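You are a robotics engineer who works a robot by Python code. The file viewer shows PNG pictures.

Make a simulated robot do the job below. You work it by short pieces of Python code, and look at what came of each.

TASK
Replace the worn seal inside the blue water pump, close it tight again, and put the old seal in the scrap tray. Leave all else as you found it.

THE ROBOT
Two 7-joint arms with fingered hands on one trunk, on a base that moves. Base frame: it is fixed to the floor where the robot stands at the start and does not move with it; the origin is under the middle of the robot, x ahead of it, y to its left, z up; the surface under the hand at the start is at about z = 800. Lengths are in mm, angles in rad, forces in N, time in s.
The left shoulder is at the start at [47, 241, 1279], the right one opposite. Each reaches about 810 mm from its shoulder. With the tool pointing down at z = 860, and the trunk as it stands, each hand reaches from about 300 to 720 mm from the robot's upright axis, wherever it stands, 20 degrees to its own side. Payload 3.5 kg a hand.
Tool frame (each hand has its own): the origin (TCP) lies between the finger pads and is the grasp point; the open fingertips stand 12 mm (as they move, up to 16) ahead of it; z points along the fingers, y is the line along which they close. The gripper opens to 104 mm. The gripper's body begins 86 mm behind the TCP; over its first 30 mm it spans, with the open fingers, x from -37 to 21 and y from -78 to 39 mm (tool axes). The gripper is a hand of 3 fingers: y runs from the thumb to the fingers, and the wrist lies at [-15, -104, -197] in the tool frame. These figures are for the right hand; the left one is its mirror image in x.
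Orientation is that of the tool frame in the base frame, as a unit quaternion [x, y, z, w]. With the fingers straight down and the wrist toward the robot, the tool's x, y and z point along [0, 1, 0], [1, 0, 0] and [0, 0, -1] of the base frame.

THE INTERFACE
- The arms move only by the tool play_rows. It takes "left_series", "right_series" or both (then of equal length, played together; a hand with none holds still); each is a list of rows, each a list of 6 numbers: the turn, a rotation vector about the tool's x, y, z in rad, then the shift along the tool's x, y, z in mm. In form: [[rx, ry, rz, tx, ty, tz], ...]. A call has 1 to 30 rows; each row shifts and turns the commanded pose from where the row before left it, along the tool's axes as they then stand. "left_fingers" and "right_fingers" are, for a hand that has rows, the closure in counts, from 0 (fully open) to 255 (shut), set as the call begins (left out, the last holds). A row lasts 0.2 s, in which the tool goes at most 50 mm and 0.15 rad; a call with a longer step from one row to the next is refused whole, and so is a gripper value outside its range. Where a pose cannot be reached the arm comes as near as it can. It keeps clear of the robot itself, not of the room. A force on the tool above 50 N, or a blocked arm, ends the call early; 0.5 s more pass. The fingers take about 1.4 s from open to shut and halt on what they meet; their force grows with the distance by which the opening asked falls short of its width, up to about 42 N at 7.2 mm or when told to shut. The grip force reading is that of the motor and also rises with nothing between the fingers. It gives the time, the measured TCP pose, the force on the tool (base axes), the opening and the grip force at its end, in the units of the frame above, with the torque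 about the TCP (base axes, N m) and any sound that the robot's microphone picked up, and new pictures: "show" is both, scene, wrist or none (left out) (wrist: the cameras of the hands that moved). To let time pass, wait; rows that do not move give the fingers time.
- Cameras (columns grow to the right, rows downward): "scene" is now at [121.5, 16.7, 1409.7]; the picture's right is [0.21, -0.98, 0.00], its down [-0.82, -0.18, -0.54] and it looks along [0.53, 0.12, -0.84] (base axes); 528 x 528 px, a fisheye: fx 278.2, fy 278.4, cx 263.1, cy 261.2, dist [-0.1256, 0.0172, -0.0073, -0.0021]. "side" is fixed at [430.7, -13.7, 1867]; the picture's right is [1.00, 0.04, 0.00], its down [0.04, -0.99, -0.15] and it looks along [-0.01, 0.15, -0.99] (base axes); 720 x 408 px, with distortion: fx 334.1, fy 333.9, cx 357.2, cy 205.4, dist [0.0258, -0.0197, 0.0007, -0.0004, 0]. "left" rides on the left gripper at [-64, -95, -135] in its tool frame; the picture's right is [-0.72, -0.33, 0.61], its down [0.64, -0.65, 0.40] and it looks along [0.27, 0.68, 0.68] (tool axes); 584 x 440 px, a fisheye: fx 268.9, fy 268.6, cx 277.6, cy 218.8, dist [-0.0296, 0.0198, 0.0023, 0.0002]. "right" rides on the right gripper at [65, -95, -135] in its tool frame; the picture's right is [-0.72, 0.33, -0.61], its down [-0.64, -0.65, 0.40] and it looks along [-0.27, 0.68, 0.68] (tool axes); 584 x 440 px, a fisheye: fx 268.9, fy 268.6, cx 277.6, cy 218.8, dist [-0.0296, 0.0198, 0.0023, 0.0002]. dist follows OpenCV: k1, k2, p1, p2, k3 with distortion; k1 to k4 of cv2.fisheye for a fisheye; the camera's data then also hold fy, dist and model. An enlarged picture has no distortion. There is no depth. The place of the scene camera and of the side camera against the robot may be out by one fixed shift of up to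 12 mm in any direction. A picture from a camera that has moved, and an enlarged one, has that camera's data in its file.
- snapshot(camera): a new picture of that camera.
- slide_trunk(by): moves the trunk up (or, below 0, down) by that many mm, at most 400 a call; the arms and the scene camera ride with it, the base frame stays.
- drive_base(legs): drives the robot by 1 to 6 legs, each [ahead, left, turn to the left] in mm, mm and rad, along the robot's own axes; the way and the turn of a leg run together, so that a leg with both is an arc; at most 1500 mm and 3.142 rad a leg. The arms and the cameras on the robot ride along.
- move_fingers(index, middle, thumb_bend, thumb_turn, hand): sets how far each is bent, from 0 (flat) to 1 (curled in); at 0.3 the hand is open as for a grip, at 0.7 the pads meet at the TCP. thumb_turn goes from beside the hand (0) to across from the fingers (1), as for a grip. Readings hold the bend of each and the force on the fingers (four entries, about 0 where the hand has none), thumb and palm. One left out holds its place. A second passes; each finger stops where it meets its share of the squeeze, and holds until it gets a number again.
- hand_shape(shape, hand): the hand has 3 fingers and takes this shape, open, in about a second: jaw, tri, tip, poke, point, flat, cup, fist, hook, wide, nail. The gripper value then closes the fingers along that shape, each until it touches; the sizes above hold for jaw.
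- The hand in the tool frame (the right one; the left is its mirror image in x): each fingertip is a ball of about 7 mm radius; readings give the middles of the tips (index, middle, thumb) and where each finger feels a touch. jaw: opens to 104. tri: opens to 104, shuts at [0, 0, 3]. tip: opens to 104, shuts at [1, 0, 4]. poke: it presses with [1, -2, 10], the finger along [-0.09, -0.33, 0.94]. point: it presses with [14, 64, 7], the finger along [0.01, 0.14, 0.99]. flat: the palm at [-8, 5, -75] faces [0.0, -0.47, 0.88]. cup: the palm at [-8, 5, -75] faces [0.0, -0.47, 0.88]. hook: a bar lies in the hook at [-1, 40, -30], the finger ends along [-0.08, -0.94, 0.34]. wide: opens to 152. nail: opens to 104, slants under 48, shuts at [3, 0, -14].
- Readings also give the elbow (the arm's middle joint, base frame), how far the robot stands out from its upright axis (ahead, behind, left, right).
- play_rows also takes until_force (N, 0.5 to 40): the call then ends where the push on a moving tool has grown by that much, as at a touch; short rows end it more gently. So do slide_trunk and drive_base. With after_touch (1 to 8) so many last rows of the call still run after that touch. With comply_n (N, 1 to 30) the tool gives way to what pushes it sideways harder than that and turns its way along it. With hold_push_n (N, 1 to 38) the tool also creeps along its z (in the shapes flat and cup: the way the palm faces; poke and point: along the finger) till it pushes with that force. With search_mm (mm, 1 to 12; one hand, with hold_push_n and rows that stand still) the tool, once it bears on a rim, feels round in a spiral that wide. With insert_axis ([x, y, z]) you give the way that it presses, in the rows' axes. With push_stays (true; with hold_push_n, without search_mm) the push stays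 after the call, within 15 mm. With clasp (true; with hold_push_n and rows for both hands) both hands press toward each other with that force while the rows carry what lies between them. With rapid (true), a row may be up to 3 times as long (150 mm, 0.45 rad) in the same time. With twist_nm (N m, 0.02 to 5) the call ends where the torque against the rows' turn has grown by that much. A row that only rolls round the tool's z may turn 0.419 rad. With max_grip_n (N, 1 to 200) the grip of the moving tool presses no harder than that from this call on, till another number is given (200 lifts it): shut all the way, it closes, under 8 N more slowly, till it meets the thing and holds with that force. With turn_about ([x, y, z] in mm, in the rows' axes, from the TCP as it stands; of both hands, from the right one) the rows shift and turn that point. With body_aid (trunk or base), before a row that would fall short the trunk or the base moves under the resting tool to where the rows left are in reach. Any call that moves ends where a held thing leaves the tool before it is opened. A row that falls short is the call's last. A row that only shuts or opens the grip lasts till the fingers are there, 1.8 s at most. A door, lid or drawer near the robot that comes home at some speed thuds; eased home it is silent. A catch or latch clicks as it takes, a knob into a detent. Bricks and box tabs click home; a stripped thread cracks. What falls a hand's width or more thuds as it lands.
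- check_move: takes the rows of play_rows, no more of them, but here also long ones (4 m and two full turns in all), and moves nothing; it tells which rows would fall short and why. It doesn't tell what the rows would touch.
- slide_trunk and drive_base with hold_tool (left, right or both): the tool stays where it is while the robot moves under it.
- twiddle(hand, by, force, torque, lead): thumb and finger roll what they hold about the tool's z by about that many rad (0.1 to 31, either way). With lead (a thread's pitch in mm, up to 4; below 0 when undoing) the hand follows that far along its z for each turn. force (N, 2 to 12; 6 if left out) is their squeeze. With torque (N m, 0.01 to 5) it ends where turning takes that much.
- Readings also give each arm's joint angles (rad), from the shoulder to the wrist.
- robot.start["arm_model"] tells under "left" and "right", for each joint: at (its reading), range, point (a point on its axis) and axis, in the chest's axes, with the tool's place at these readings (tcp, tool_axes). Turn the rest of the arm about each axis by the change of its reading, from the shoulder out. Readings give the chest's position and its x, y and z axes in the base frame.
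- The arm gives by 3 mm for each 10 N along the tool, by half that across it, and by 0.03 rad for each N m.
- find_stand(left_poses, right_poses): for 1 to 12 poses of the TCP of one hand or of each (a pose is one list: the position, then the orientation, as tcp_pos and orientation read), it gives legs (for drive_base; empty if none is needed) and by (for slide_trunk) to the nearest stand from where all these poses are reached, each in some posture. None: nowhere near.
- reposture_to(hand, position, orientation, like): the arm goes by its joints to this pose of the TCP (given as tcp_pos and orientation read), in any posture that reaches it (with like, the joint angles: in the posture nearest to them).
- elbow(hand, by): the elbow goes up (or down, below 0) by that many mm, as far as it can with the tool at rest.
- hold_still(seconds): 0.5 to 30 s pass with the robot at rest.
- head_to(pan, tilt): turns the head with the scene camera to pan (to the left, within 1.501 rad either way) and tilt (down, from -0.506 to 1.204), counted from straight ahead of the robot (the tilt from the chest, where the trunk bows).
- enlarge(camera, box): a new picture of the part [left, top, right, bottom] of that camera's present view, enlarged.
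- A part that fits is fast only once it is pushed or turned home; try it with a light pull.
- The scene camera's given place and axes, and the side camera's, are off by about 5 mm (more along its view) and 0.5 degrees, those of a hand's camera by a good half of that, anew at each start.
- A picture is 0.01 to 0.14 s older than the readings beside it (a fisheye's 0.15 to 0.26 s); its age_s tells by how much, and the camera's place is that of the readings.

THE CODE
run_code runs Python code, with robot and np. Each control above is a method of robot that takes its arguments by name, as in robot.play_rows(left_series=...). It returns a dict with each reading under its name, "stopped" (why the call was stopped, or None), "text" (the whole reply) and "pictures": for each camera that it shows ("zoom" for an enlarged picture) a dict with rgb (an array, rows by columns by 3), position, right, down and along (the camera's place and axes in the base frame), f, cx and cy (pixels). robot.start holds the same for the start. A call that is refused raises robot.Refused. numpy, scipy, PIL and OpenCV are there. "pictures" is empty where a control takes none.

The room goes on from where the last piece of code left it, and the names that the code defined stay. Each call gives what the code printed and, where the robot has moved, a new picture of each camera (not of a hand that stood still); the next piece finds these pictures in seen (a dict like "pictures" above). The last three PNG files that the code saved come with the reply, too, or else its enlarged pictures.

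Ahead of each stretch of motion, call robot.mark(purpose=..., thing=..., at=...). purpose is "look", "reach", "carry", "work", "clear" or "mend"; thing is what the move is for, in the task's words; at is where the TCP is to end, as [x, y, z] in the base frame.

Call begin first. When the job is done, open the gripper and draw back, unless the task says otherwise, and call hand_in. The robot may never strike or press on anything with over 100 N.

Request:
begin()

```text
The code runs in /workdir/runs/start0.
time_s: 0.0
left_tcp_pos: [344.6, 450.2, 1172.6]
left_orientation: [0.707, 0.707, 0.001, 0.0]
left_ft_force: [0.6, 0.8, -0.3]
left_ft_torque: [0.02, 0.02, -0.01]
left_finger_gap: 103.7
left_finger_force: 0.1
left_shape: jaw
left_bend: [0.3, 0.3, 0.3, 0.97]
left_finger forces: [0.0, 0.0, 0.0, 0.0, 0.0, 0.0]
left_fingertips: [[-6.0, 57.9, 3.1], [11.4, 58.7, 4.3], [-0.1, -58.3, 2.3]]
left_joint angles: [0.019, 1.115, 0.792, 2.218, 1.314, -1.803, 0.304]
left_elbow: [57.2, 521.2, 1163.5]
right_tcp_pos: [508.8, 50.5, 1180.8]
right_orientation: [0.707, 0.707, 0.0, 0.0]
right_ft_force: [-1.2, 0.2, -0.2]
right_ft_torque: [-0.01, 0.0, 0.02]
right_finger_gap: 103.4
right_finger_force: 0.0
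right_shape: jaw
right_bend: [0.3, 0.3, 0.3, 0.97]
right_finger forces: [0.0, 0.0, 0.0, 0.0, 0.0, 0.1]
right_fingertips: [[6.0, 57.5, 2.4], [-11.4, 59.3, 3.7], [0.3, -59.0, 1.9]]
right_joint angles: [1.667, 0.044, -1.267, 1.517, 0.92, -1.758, 1.312]
right_elbow: [351.0, -226.3, 1292.7]
trunk travel left (down, up): [-375.0, 379.0]
robot x, y, heading: [-1.5, -0.9, -0.001]
stands out: [583.0, 240.0, 589.0, 302.0]
chest position: [27.8, 0.2, 1280.6]
chest axes: [[0.9972, 0.0, -0.0753], [0.0, 1.0, 0.0], [0.0753, 0.0, 0.9972]]
head pan, tilt: [0.215, 0.997]
at 0 s; pictures: scene, right, left, side
```

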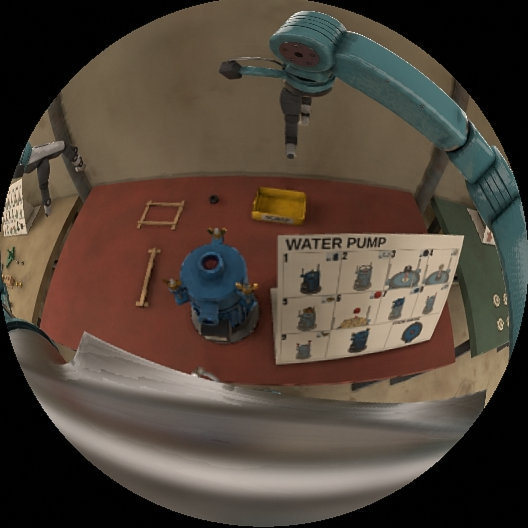

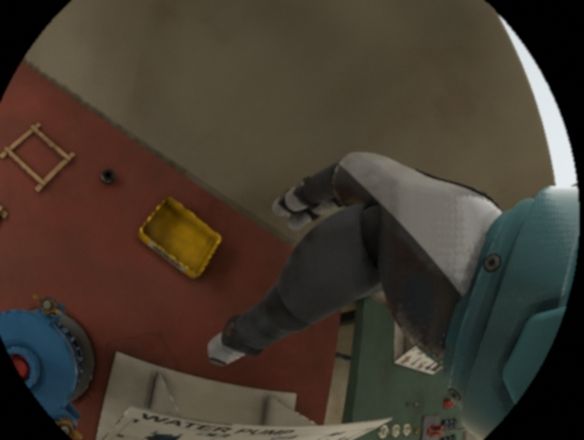

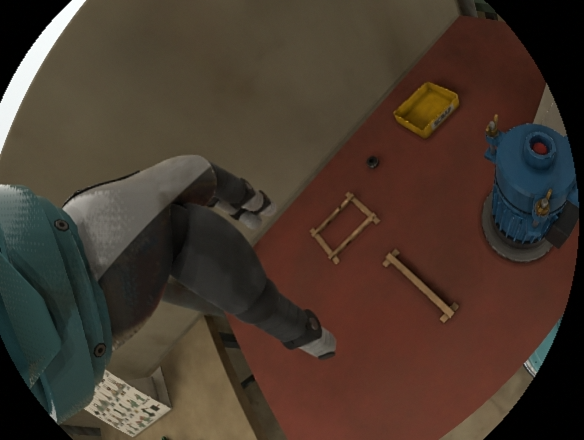

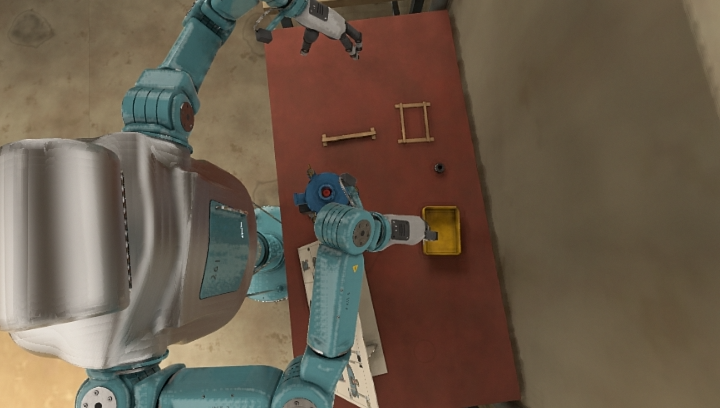

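```python
from PIL import Image
import cv2, os, json
def sv(p,name,scale=1):
    im=Image.fromarray(np.asarray(p['rgb']).astype(np.uint8))
    if scale!=1: im=im.resize((int(im.width*scale),int(im.height*scale)),Image.LANCZOS)
    im.save(name)
print(robot.start.keys())
print(robot.start['arm_model'])
r=robot.enlarge(camera='scene',box=[270,225,470,370])
print(r['text'])
print({k:(v if k!='rgb' else v.shape) for k,v in r['pictures']['zoom'].items()})
r=robot.enlarge(camera='scene',box=[150,210,280,350])
r=robot.enlarge(camera='scene',box=[120,170,320,320])
```

```text
dict_keys(['stopped', 'text', 'time_s', 'left_tcp_pos', 'left_orientation', 'left_ft_force', 'left_ft_torque', 'left_finger_gap', 'left_finger_force', 'left_shape', 'left_bend', 'left_finger forces', 'left_fingertips', 'left_joint angles', 'left_elbow', 'right_tcp_pos', 'right_orientation', 'right_ft_force', 'right_ft_torque', 'right_finger_gap', 'right_finger_force', 'right_shape', 'right_bend', 'right_finger forces', 'right_fingertips', 'right_joint angles', 'right_elbow', 'trunk travel left (down, up)', 'robot x, y, heading', 'stands out', 'chest position', 'chest axes', 'head pan, tilt', 'pictures', 'arm_model'])
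{'left': {'at': [0.01833, 1.11439, 0.79238, 2.21814, 1.31458, -1.80258, 0.30386], 'range': [[-1.15192, 2.96706], [-0.40143, 2.56563], [-2.56563, 2.56563], [0.03491, 2.51327], [-2.86234, 2.86234], [-2.00713, 2.00713], [-3.00197, 3.00197]], 'point': [[20.0, 173.5, 0.0], [20.0, 240.5, 0.0], [20.7, 321.7, -39.9], [42.3, 520.3, -114.1], [103.0, 520.3, -42.9], [206.4, 465.2, 105.8], [242.7, 465.2, 64.5]], 'axis': [[0.0, -1.0, 0.0], [0.9998, 0.0, 0.0183], [-0.0081, -0.8977, 0.4406], [0.7235, -0.3094, -0.6171], [-0.5458, 0.2911, -0.7857], [-0.2256, -0.9541, -0.1968], [-0.66, 0.0011, 0.7513]], 'slides': [False, False, False, False, False, False, False], 'tcp': [325.3, 449.9, -83.0], 'tool_axes': [[0.0008, 1.0, -0.0007], [0.9972, -0.0008, 0.075], [0.075, -0.0008, -0.9972]]}, 'right': {'at': [1.66696, 0.04433, -1.26798, 1.51687, 0.92014, -1.75772, 1.31161], 'range': [[-1.15192, 2.96706], [-0.40143, 2.56563], [-2.56563, 2.56563], [0.03491, 2.51327], [-2.86234, 2.86234], [-2.00713, 2.00713], [-3.00197, 3.00197]], 'point': [[20.0, -173.5, 0.0], [20.0, -240.5, 0.0], [110.0, -244.5, 8.7], [320.3, -226.5, 37.6], [354.8, -144.6, 67.1], [367.4, 35.2, 125.0], [403.7, 35.2, 83.6]], 'axis': [[0.0, -1.0, 0.0], [0.096, 0.0, -0.9954], [0.9944, -0.0443, 0.096], [-0.1048, -0.2979, 0.9488], [0.0669, 0.9498, 0.3056], [0.7261, -0.2565, 0.638], [0.66, -0.0004, -0.7512]], 'slides': [False, False, False, False, False, False, False], 'tcp': [486.4, 50.2, -63.9], 'tool_axes': [[0.0004, 1.0, -0.0001], [0.9972, -0.0004, 0.075], [0.075, -0.0002, -0.9972]]}}
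1.61 times; it has an f, cx and cy of its own
{'position': array([ 121.5,   16.7, 1409.7]), 'right': array([ 0.2136, -0.9769,  0.    ]), 'down': array([-0.8207, -0.1794, -0.5425]), 'along': array([ 0.53  ,  0.1159, -0.84  ]), 'f': 447.9, 'cx': -11.4, 'cy': 163.5, 'age_s': 0.167, 'rgb': (528, 528, 3)}
at 0 s; pictures: 002_zoom.png, 003_zoom.png, 004_zoom.png
```

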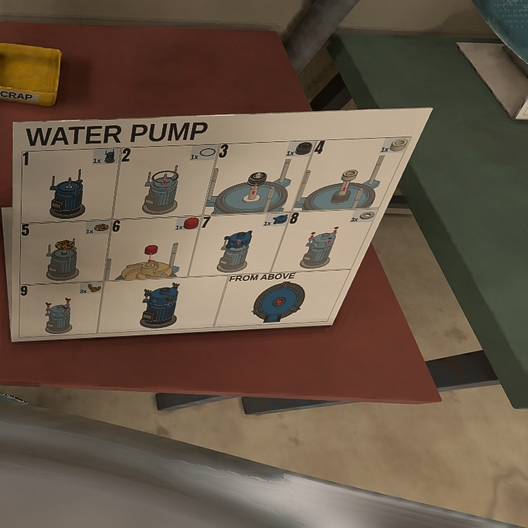

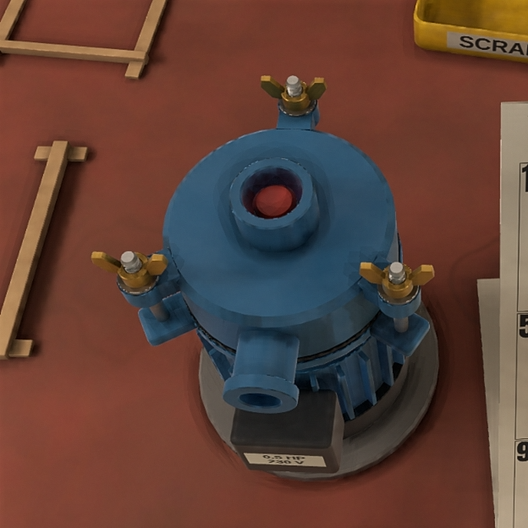

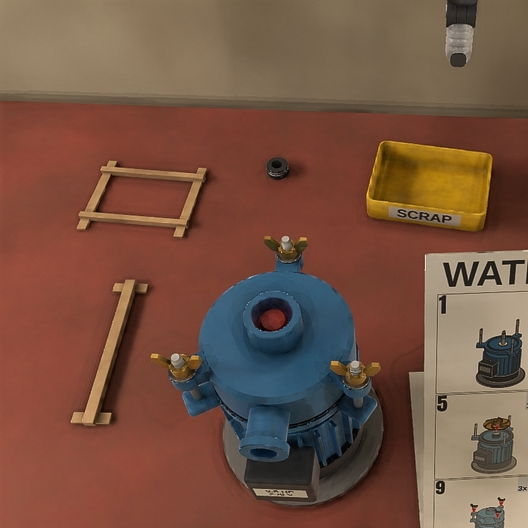

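```python
r=robot.enlarge(camera='scene',box=[278,248,342,312]); sv(r['pictures']['zoom'],'a1.png',1.6)
r=robot.enlarge(camera='scene',box=[330,243,394,307]); sv(r['pictures']['zoom'],'a2.png',1.6)
r=robot.enlarge(camera='scene',box=[385,240,460,300]); sv(r['pictures']['zoom'],'a3.png',1.6)
```

```text
at 0 s; pictures: a1.png, a2.png, a3.png
```

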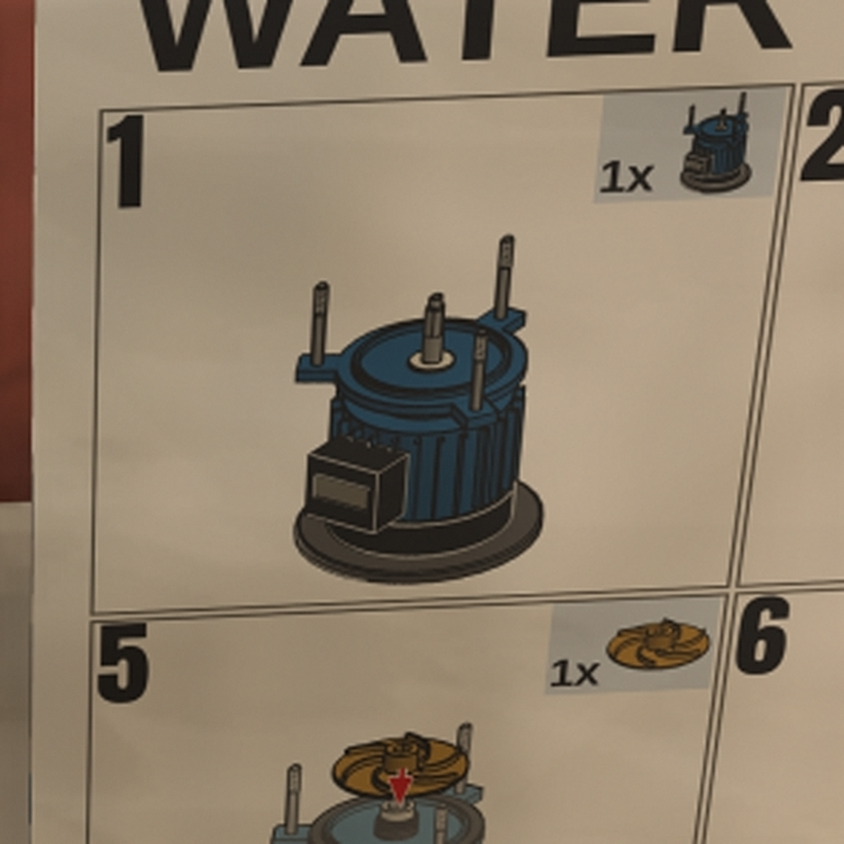

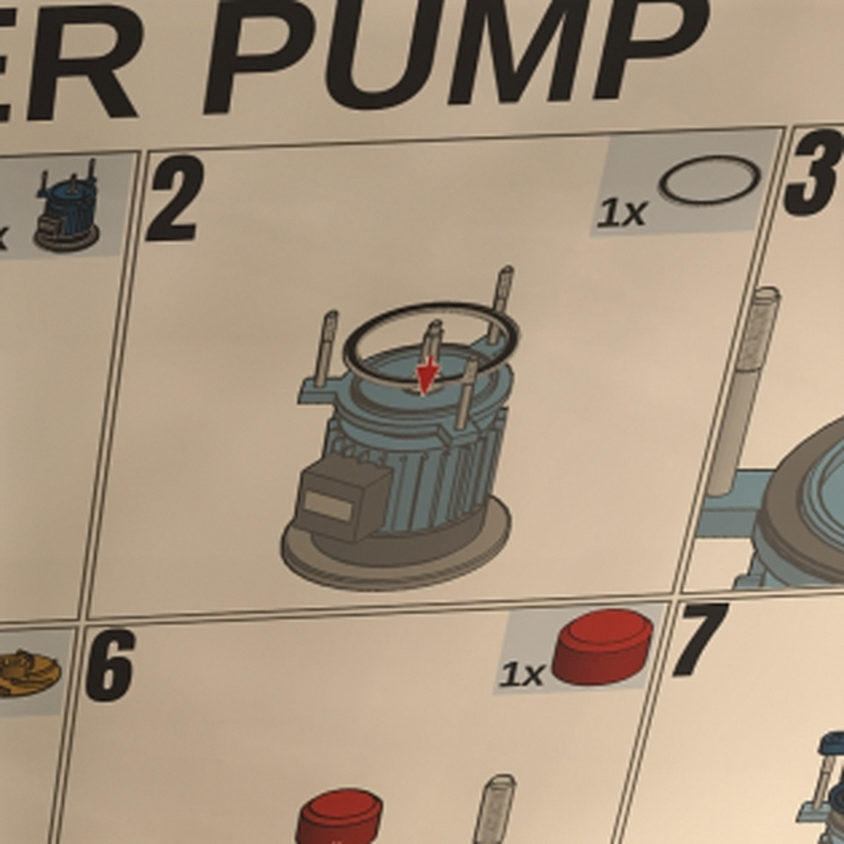

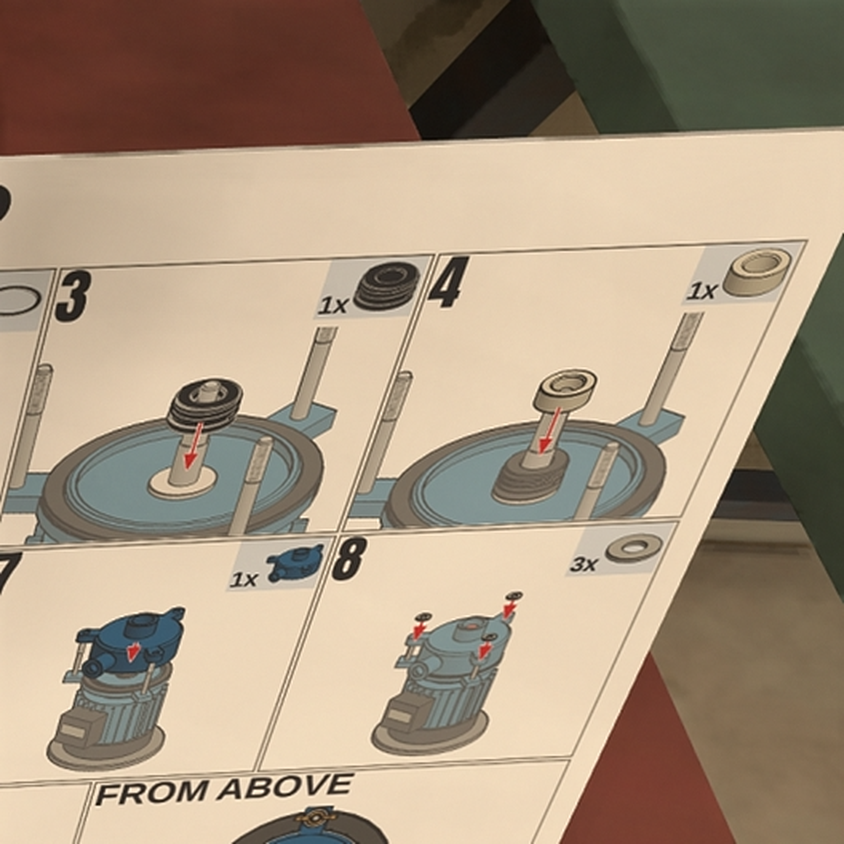

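```python
r=robot.enlarge(camera='scene',box=[275,295,345,365]); sv(r['pictures']['zoom'],'a1.png',1.6)
r=robot.enlarge(camera='scene',box=[328,290,394,356]); sv(r['pictures']['zoom'],'a2.png',1.6)
r=robot.enlarge(camera='scene',box=[380,283,448,351]); sv(r['pictures']['zoom'],'a3.png',1.6)
```

```text
at 0 s; pictures: a1.png, a2.png, a3.png
```

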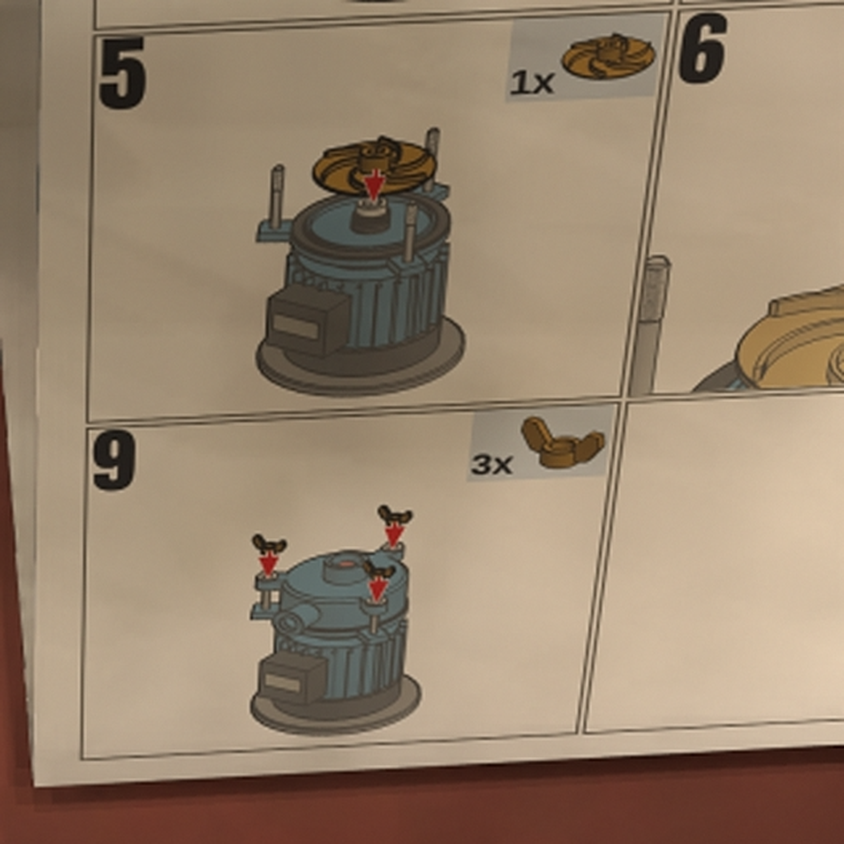

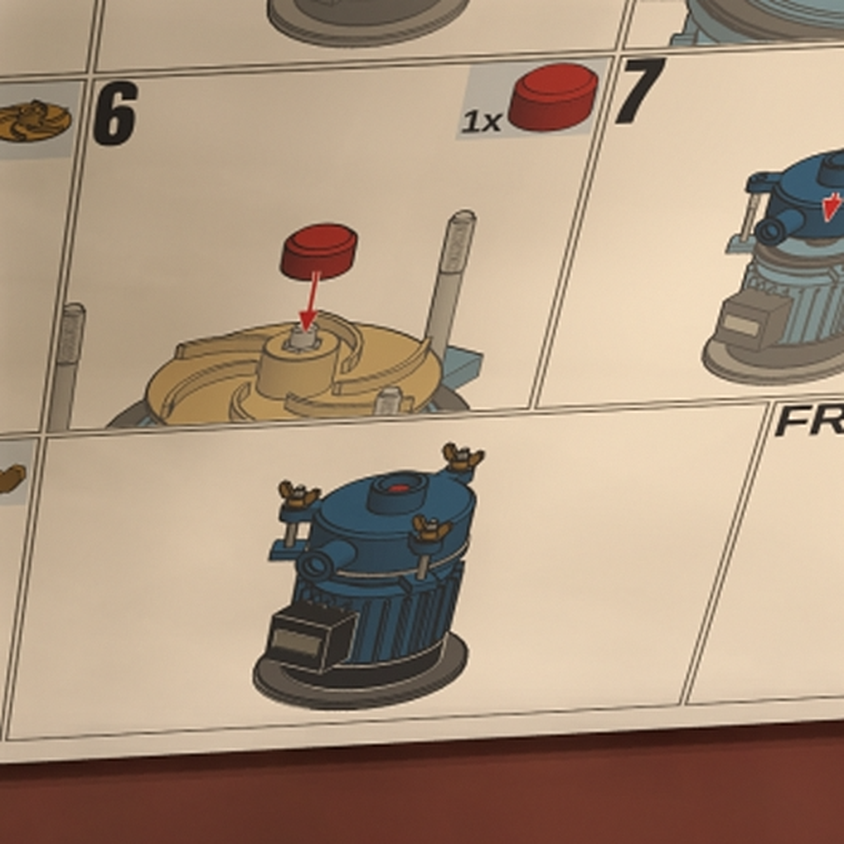

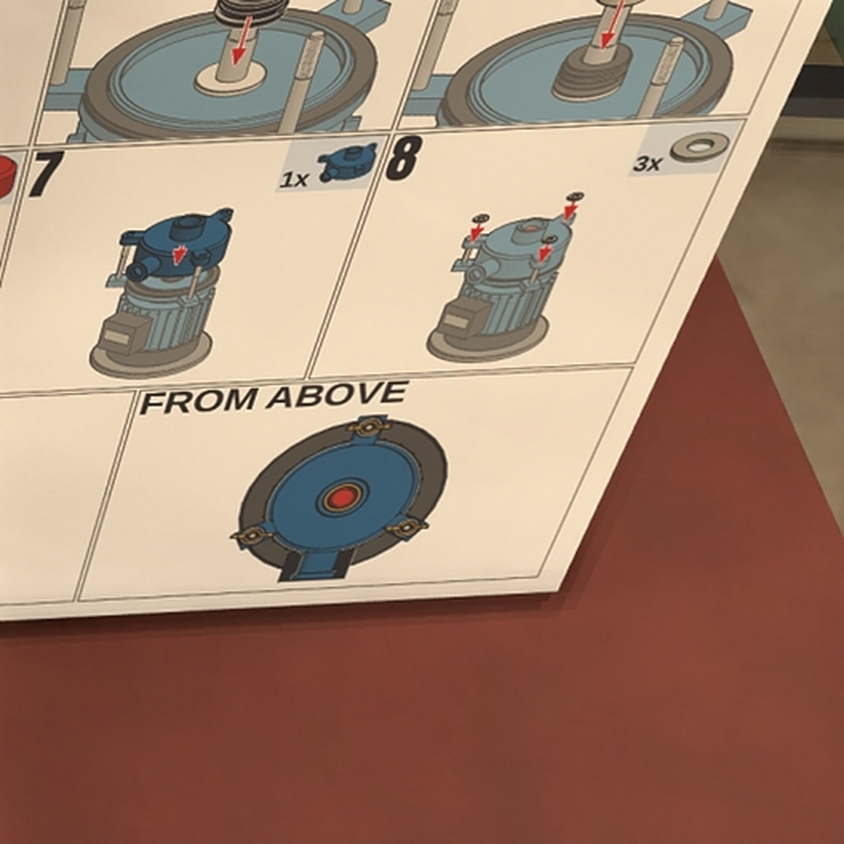

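```python
from scipy.spatial.transform import Rotation as Rot
for k,p in robot.start['pictures'].items():
    print(k,{a:(b if a!='rgb' else b.shape) for a,b in p.items()})
Z={}
def zoom(cam,box,name=None,scale=1.0):
    r=robot.enlarge(camera=cam,box=[int(round(b)) for b in box]); p=r['pictures']['zoom']
    if name:
        Z[name]=p; sv(p,name+'.png',scale)
    return p
zoom('scene',[130,190,230,315],'s_rests',1.6)
zoom('side',[310,90,470,190],'side_rests',1.3)
zoom('left',[300,140,470,330],'left_rests',1.5)
```

```text
scene {'position': array([ 121.5,   16.7, 1409.7]), 'right': array([ 0.2136, -0.9769,  0.    ]), 'down': array([-0.8207, -0.1794, -0.5425]), 'along': array([ 0.53  ,  0.1159, -0.84  ]), 'f': 278.2, 'cx': 263.1, 'cy': 261.2, 'fy': 278.4, 'dist': array([-0.1256,  0.0172, -0.0073, -0.0021]), 'model': 'fisheye', 'age_s': 0.167, 'rgb': (528, 528, 3)}
right {'position': array([ 412.2,  116.2, 1314.4]), 'right': array([ 0.3239, -0.7211,  0.6125]), 'down': array([-0.6541, -0.6384, -0.4057]), 'along': array([ 0.6835, -0.2692, -0.6785]), 'f': 268.9, 'cx': 277.6, 'cy': 218.8, 'fy': 268.6, 'dist': array([-0.0296,  0.0198,  0.0023,  0.0002]), 'model': 'fisheye', 'age_s': 0.239, 'rgb': (440, 584, 3)}
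left {'position': array([ 250.2,  385.6, 1307.9]), 'right': array([-0.328 , -0.7189, -0.6128]), 'down': array([-0.652 ,  0.6418, -0.4038]), 'along': array([ 0.6837,  0.2671, -0.6792]), 'f': 268.9, 'cx': 277.6, 'cy': 218.8, 'fy': 268.6, 'dist': array([-0.0296,  0.0198,  0.0023,  0.0002]), 'model': 'fisheye', 'age_s': 0.188, 'rgb': (440, 584, 3)}
side {'position': array([ 430.7,  -13.7, 1867. ]), 'right': array([0.9994, 0.036 , 0.    ]), 'down': array([ 0.0356, -0.988 , -0.1505]), 'along': array([-0.0054,  0.1504, -0.9886]), 'f': 334.1, 'cx': 357.2, 'cy': 205.4, 'fy': 333.9, 'dist': array([ 0.0258, -0.0197,  0.0007, -0.0004,  0.    ]), 'model': 'radial', 'age_s': 0.084, 'rgb': (408, 720, 3)}
at 0 s; pictures: s_rests.png, side_rests.png, left_rests.png
```

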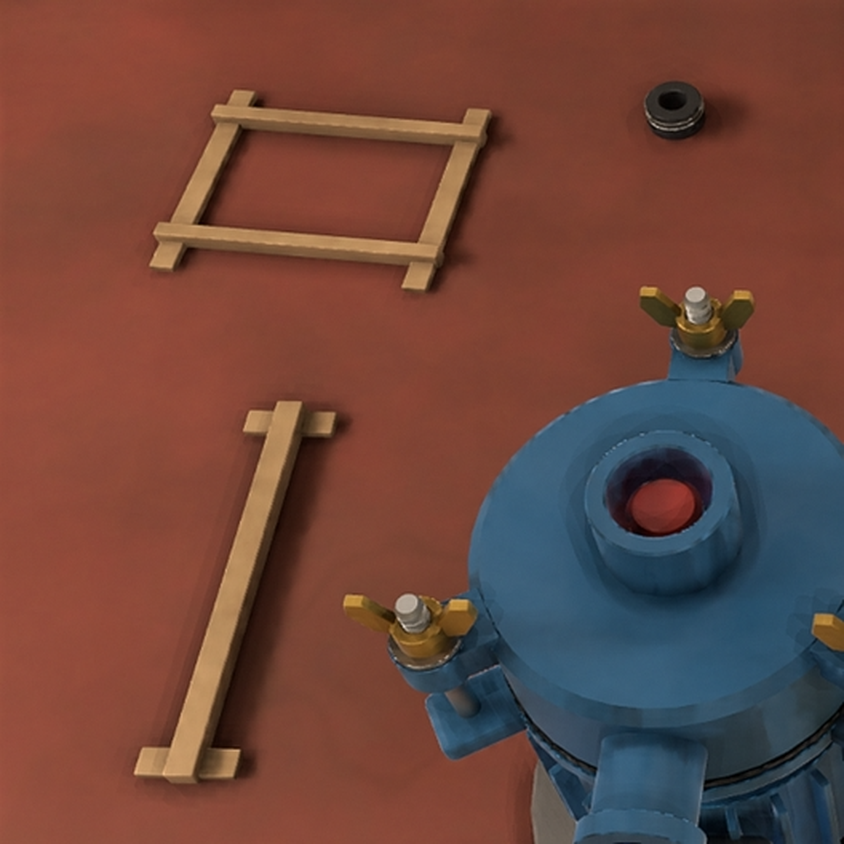

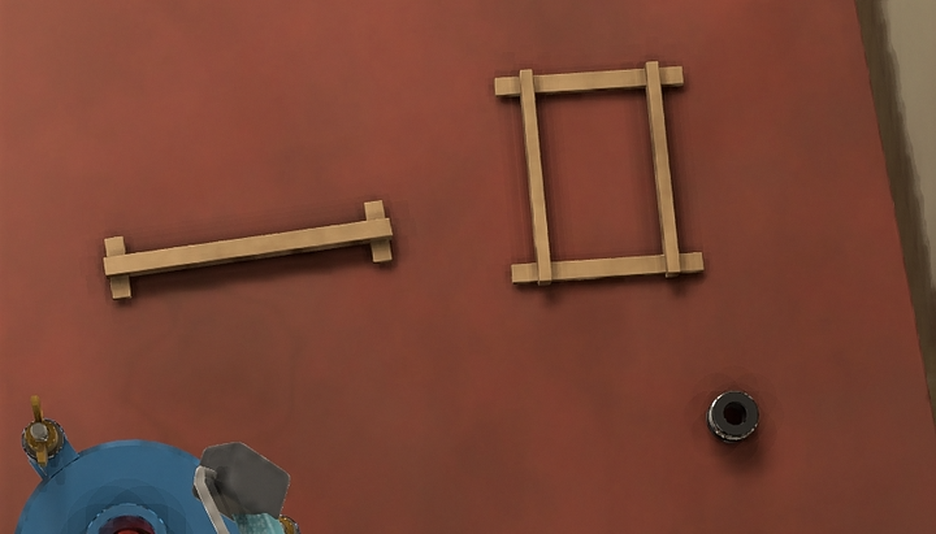

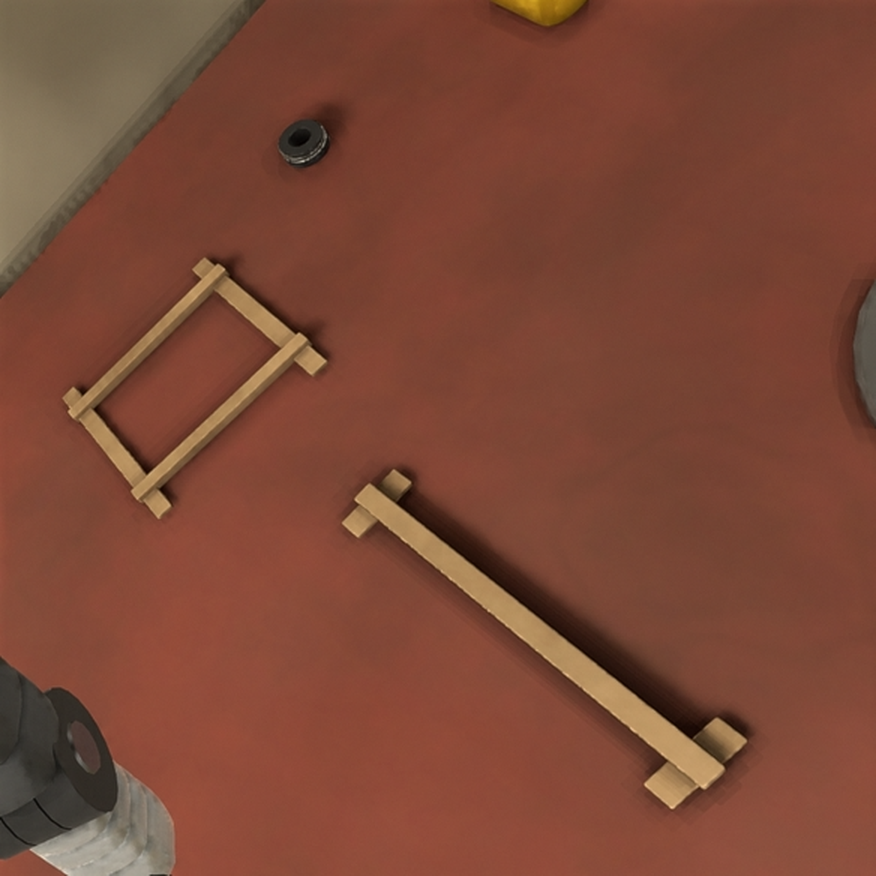

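```python
def ray(p,u,v):
    f=p['f']; fy=p.get('fy',f); x=(u-p['cx'])/f; y=(v-p['cy'])/fy
    m=p.get('model',None)
    if m=='fisheye':
        k=p['dist']; td=np.hypot(x,y); t=td
        for _ in range(30):
            g=t*(1+k[0]*t**2+k[1]*t**4+k[2]*t**6+k[3]*t**8)-td
            dg=1+3*k[0]*t**2+5*k[1]*t**4+7*k[2]*t**6+9*k[3]*t**8
            t-=g/dg
        d=np.array([np.sin(t)*x/max(td,1e-9),np.sin(t)*y/max(td,1e-9),np.cos(t)])
    elif m=='radial':
        q=cv2.undistortPoints(np.array([[[x,y]]],float),np.eye(3),np.array(p['dist'],float))[0,0]
        d=np.array([q[0],q[1],1.])
    else: d=np.array([x,y,1.])
    d=d[0]*np.array(p['right'])+d[1]*np.array(p['down'])+d[2]*np.array(p['along'])
    return np.array(p['position'],float), d/np.linalg.norm(d)
def proj(p,P):
    P=np.atleast_2d(np.array(P,float))-np.array(p['position'])
    c=np.stack([P@p['right'],P@p['down'],P@p['along']],1)
    f=p['f']; fy=p.get('fy',f); m=p.get('model',None)
    if m=='fisheye':
        k=p['dist']; r=np.hypot(c[:,0],c[:,1]); t=np.arctan2(r,c[:,2])
        td=t*(1+k[0]*t**2+k[1]*t**4+k[2]*t**6+k[3]*t**8)
        x=c[:,0]/r*td; y=c[:,1]/r*td
    else:
        x=c[:,0]/c[:,2]; y=c[:,1]/c[:,2]
        if m=='radial':
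            k=p['dist']; r2=x*x+y*y; s=1+k[0]*r2+k[1]*r2**2+k[4]*r2**3
            x,y=x*s+2*k[2]*x*y+k[3]*(r2+2*x*x), y*s+k[2]*(r2+2*y*y)+2*k[3]*x*y
    o=np.stack([x*f+p['cx'],y*fy+p['cy']],1)
    return o[0] if len(o)==1 else o
def onz(p,u,v,z):
    o,d=ray(p,u,v); return o+d*(z-o[2])/d[2]
def tri(*obs):
    A=np.zeros((3,3)); b=np.zeros(3); rs=[]
    for p,u,v in obs:
        o,d=ray(p,u,v); M=np.eye(3)-np.outer(d,d); A+=M; b+=M@o; rs.append((o,d))
    X=np.linalg.solve(A,b)
    return X,[round(float(np.linalg.norm(np.cross(X-o,d))),2) for o,d in rs]
np.set_printoptions(precision=2,suppress=True,linewidth=160)
zoom('scene',[160,218,268,326],'s_p0',1.8)
zoom('left',[470,95,584,235],'l_p0',1.6)
zoom('right',[0,285,110,440],'r_p0',1.6)
for k in ['s_p0','l_p0','r_p0']: print(k,Z[k]['rgb'].shape,Z[k]['f'])
```

```text
s_p0 (528, 528, 3) 1240.5
l_p0 (584, 584, 3) 136.1
r_p0 (584, 584, 3) 315.8
at 0 s; pictures: s_p0.png, l_p0.png, r_p0.png
```

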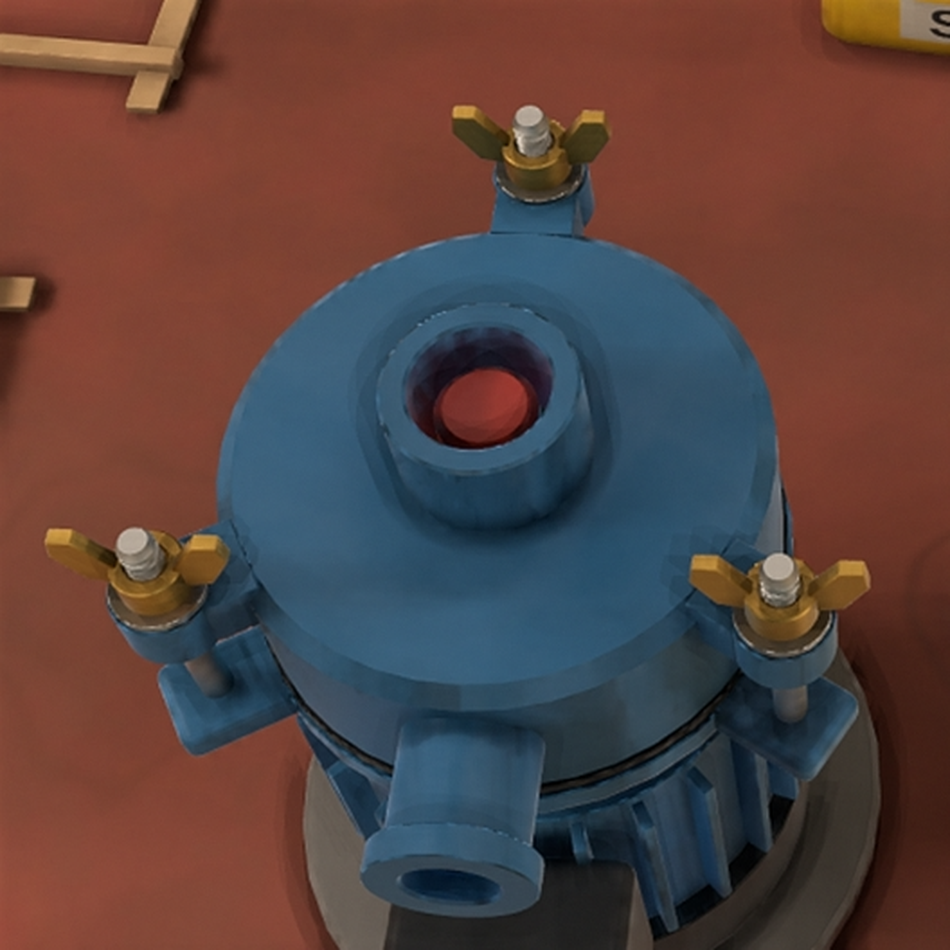

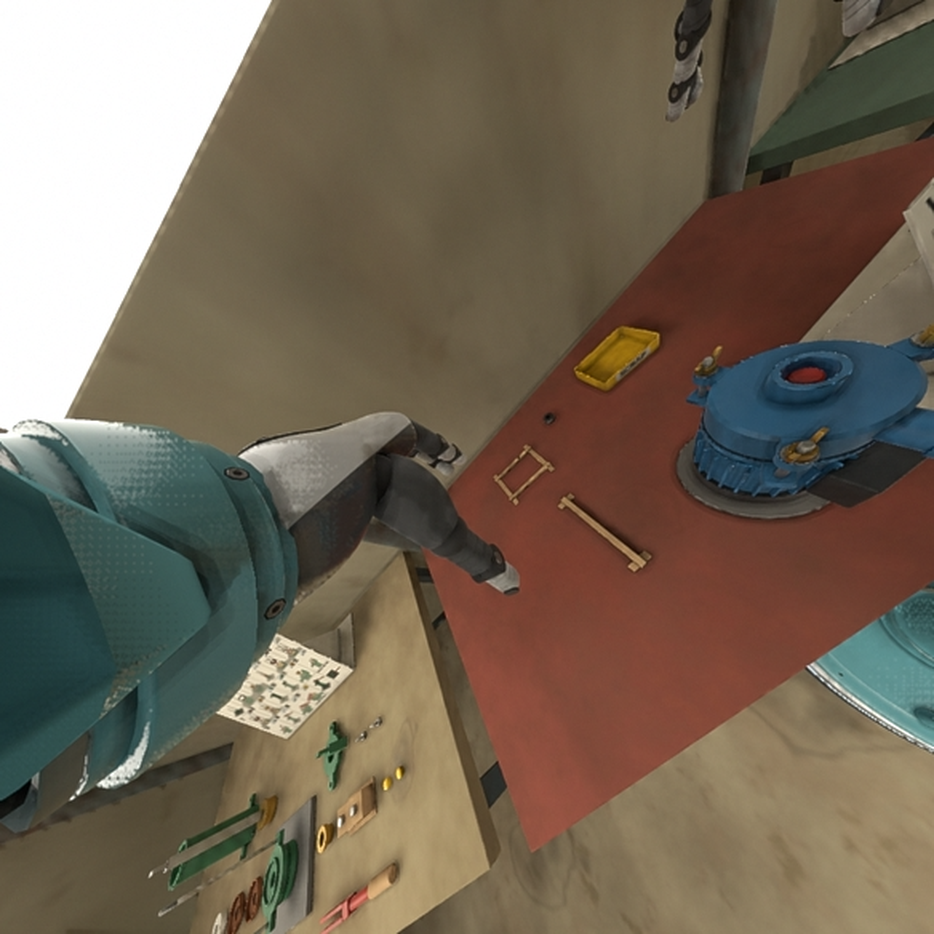

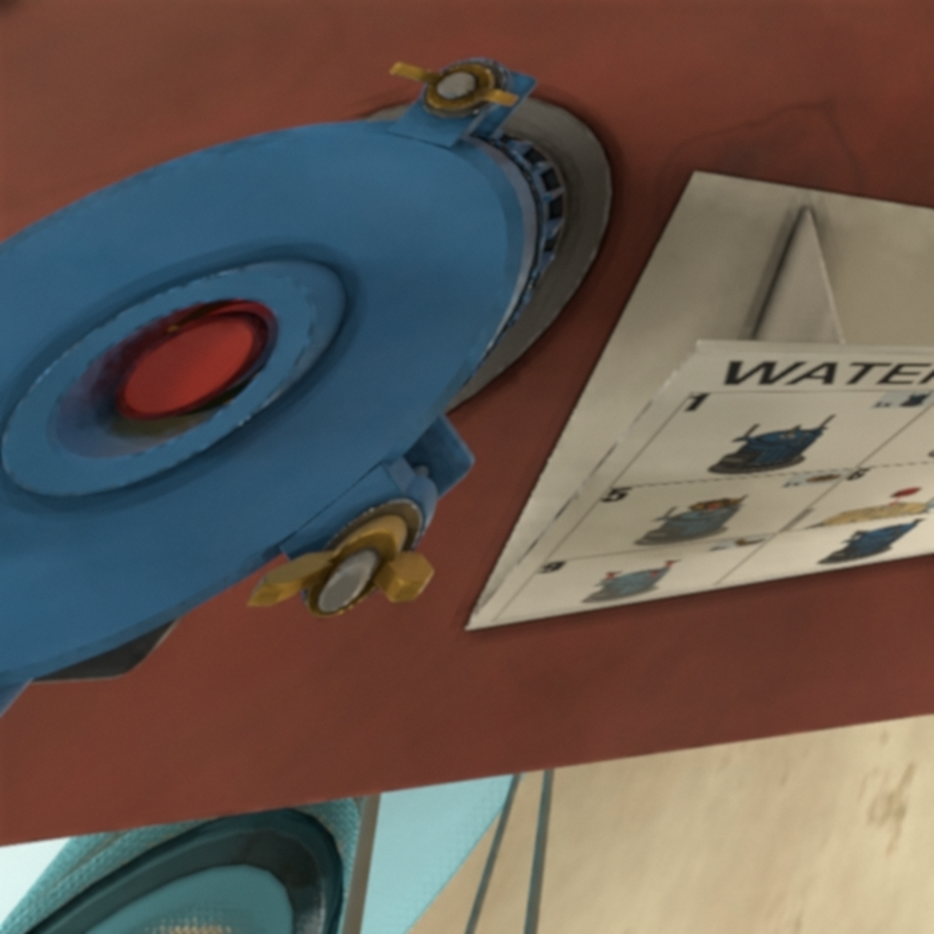

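```python
def pp(name,u,v,s): return (Z[name],(u+0.5)/s-0.5,(v+0.5)/s-0.5)
A,e=tri(pp('s_p0',530,117,1.8),pp('r_p0',456,84,1.6)); print('far',A,e)
C,e=tri(pp('s_p0',779,566,1.8),pp('r_p0',347,582,1.6)); print('right',C,e)
B,e=tri(pp('s_p0',135,541,1.8),pp('side_rests',40,433,1.3)); print('left',B,e)
base={k:robot.start['pictures'][k] for k in ['scene','side','left','right']}
def look(cam,P,half,name,size=800,cur=None,up=(0,0,1),marks=None):
    """enlarged picture about point P (half = half-width in mm), re-aimed so it is undistorted"""
    p0=cur if cur is not None else robot.snapshot(camera=cam)['pictures'][cam]
    P=np.array(P,float); o=np.array(p0['position'],float); a=P-o; D=np.linalg.norm(a); a/=D
    upv=np.array(up,float)
    if abs(a@upv)>0.97: upv=np.array([1.,0,0])
    r=np.cross(a,upv); r/=np.linalg.norm(r); d=np.cross(a,r)
    pts=[P+r*half*i+d*half*j for i in(-1,0,1) for j in(-1,0,1)]
    uv=proj(p0,pts); H,W=p0['rgb'].shape[:2]
    box=[max(0,np.floor(uv[:,0].min())),max(0,np.floor(uv[:,1].min())),min(W,np.ceil(uv[:,0].max())),min(H,np.ceil(uv[:,1].max()))]
    z=robot.enlarge(camera=cam,box=[int(b) for b in box])['pictures']['zoom']
    f=size/2*D/half; c=(size-1)/2
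    uu,vv=np.meshgrid(np.arange(size),np.arange(size))
    dirs=((uu-c)/f)[...,None]*r+((vv-c)/f)[...,None]*d+a
    oz=np.array(z['position'],float)
    m=proj(z,dirs.reshape(-1,3)+oz).reshape(size,size,2).astype(np.float32)
    img=cv2.remap(np.asarray(z['rgb']).astype(np.uint8),m[...,0],m[...,1],cv2.INTER_CUBIC)
    q={'rgb':img,'position':oz,'right':r,'down':d,'along':a,'f':f,'cx':c,'cy':c}
    Z[name]=q
    im=img.copy()
    if marks is not None:
        for M in np.atleast_2d(marks):
            u,v=proj(q,M); cv2.drawMarker(im,(int(round(u)),int(round(v))),(0,255,0),cv2.MARKER_CROSS,14,1)
    Image.fromarray(im).save(name+'.png')
    return q
Cn=(A+B+C)/3
look('left',Cn-[0,0,20],110,'l1',cur=base['left'])
look('side',Cn-[0,0,20],110,'sd1',cur=base['side'])
look('right',Cn-[0,0,20],110,'r1',cur=base['right'])
print(Cn)
```

```text
far [ 409.66  169.83 1029.28] [4.57, 4.57]
right [ 315.     91.34 1023.93] [6.01, 6.01]
left [ 297.86  206.61 1020.32] [5.47, 5.47]
[ 340.84  155.93 1024.51]
at 0 s; pictures: l1.png, sd1.png, r1.png
```

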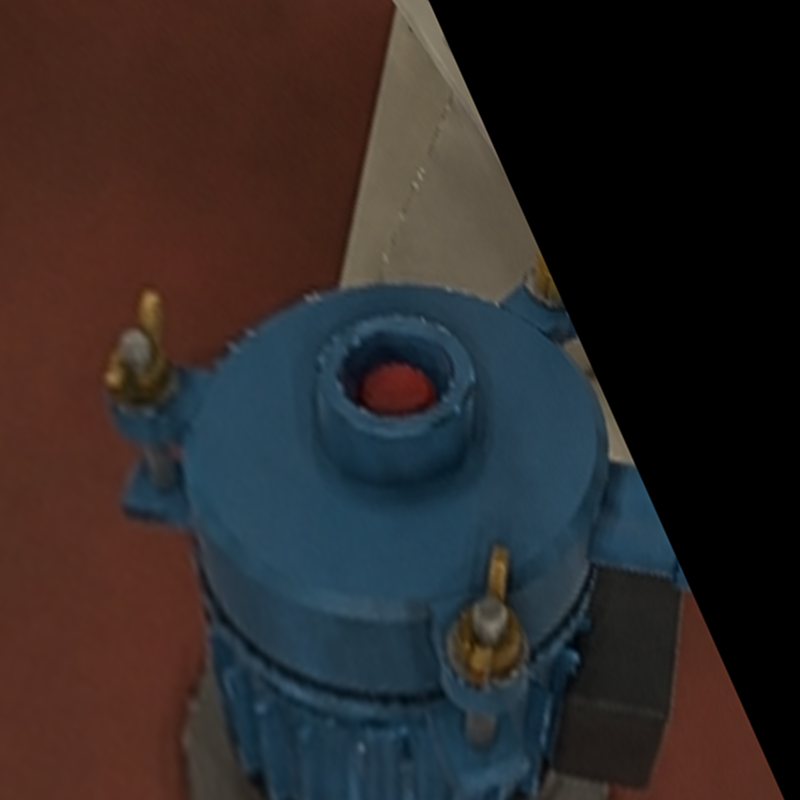

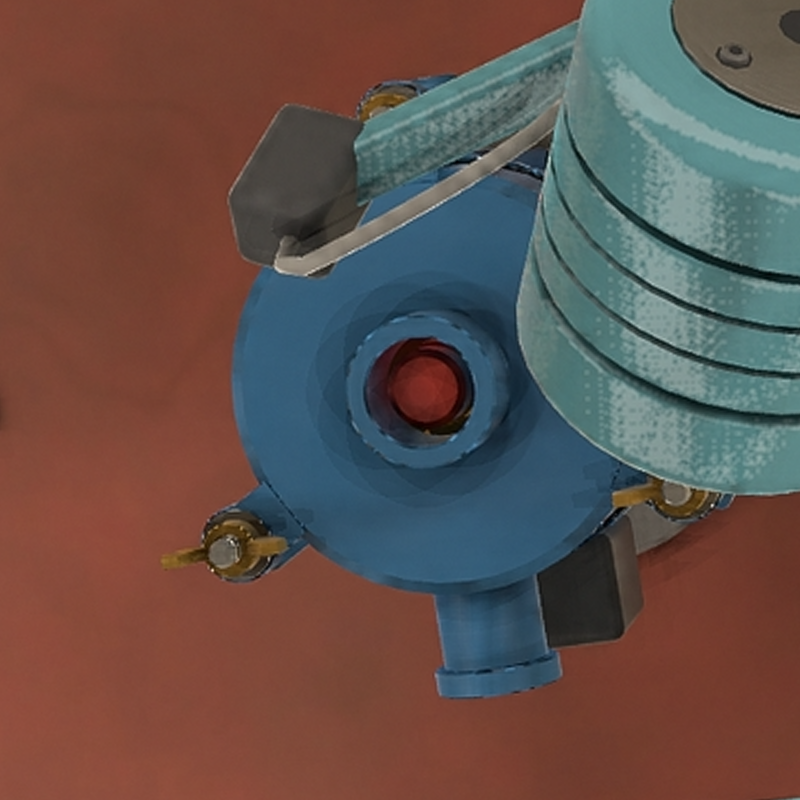

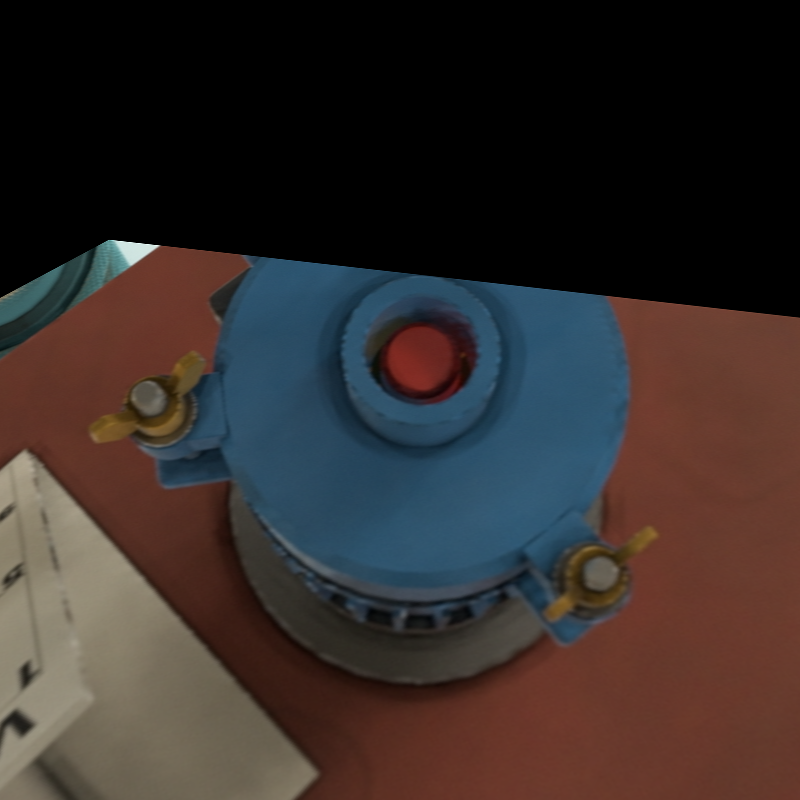

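```python
print(onz(base['scene'],213,199,812), onz(base['side'],439,167,812), onz(base['left'],372,161,812), onz(base['right'],107,176,812))
print(onz(base['scene'],280,206,812), onz(base['side'],442,231,812), onz(base['left'],427,108,812), onz(base['right'],180,238,812))
print(onz(base['scene'],161,214,812), onz(base['side'],414,123,812), onz(base['left'],345,227,812), onz(base['right'],37,157,812))
print(onz(base['scene'],148,277,812), onz(base['side'],348,136,812), onz(base['left'],420,285,812))
look('right',[590,300,805],140,'r2',size=900,cur=base['right'])
look('scene',[620,40,805],120,'s2',size=900,cur=base['scene'])
look('left',[620,40,805],120,'l2',size=900,cur=base['left'])
```

```text
[691.33 301.77 812.  ] [685.82 282.51 812.  ] [682.05 294.95 812.  ] [678.48 302.6  812.  ]
[702.02  91.71 812.  ] [695.06  74.85 812.  ] [689.67  85.35 812.  ] [684.2   93.96 812.  ]
[602.55 450.57 812.  ] [603.1  429.79 812.  ] [588.46 445.57 812.  ] [592.04 448.02 812.  ]
[383.49 389.84 812.  ] [386.32 377.1  812.  ] [378.65 391.03 812.  ]
at 0 s; pictures: r2.png, s2.png, l2.png
```

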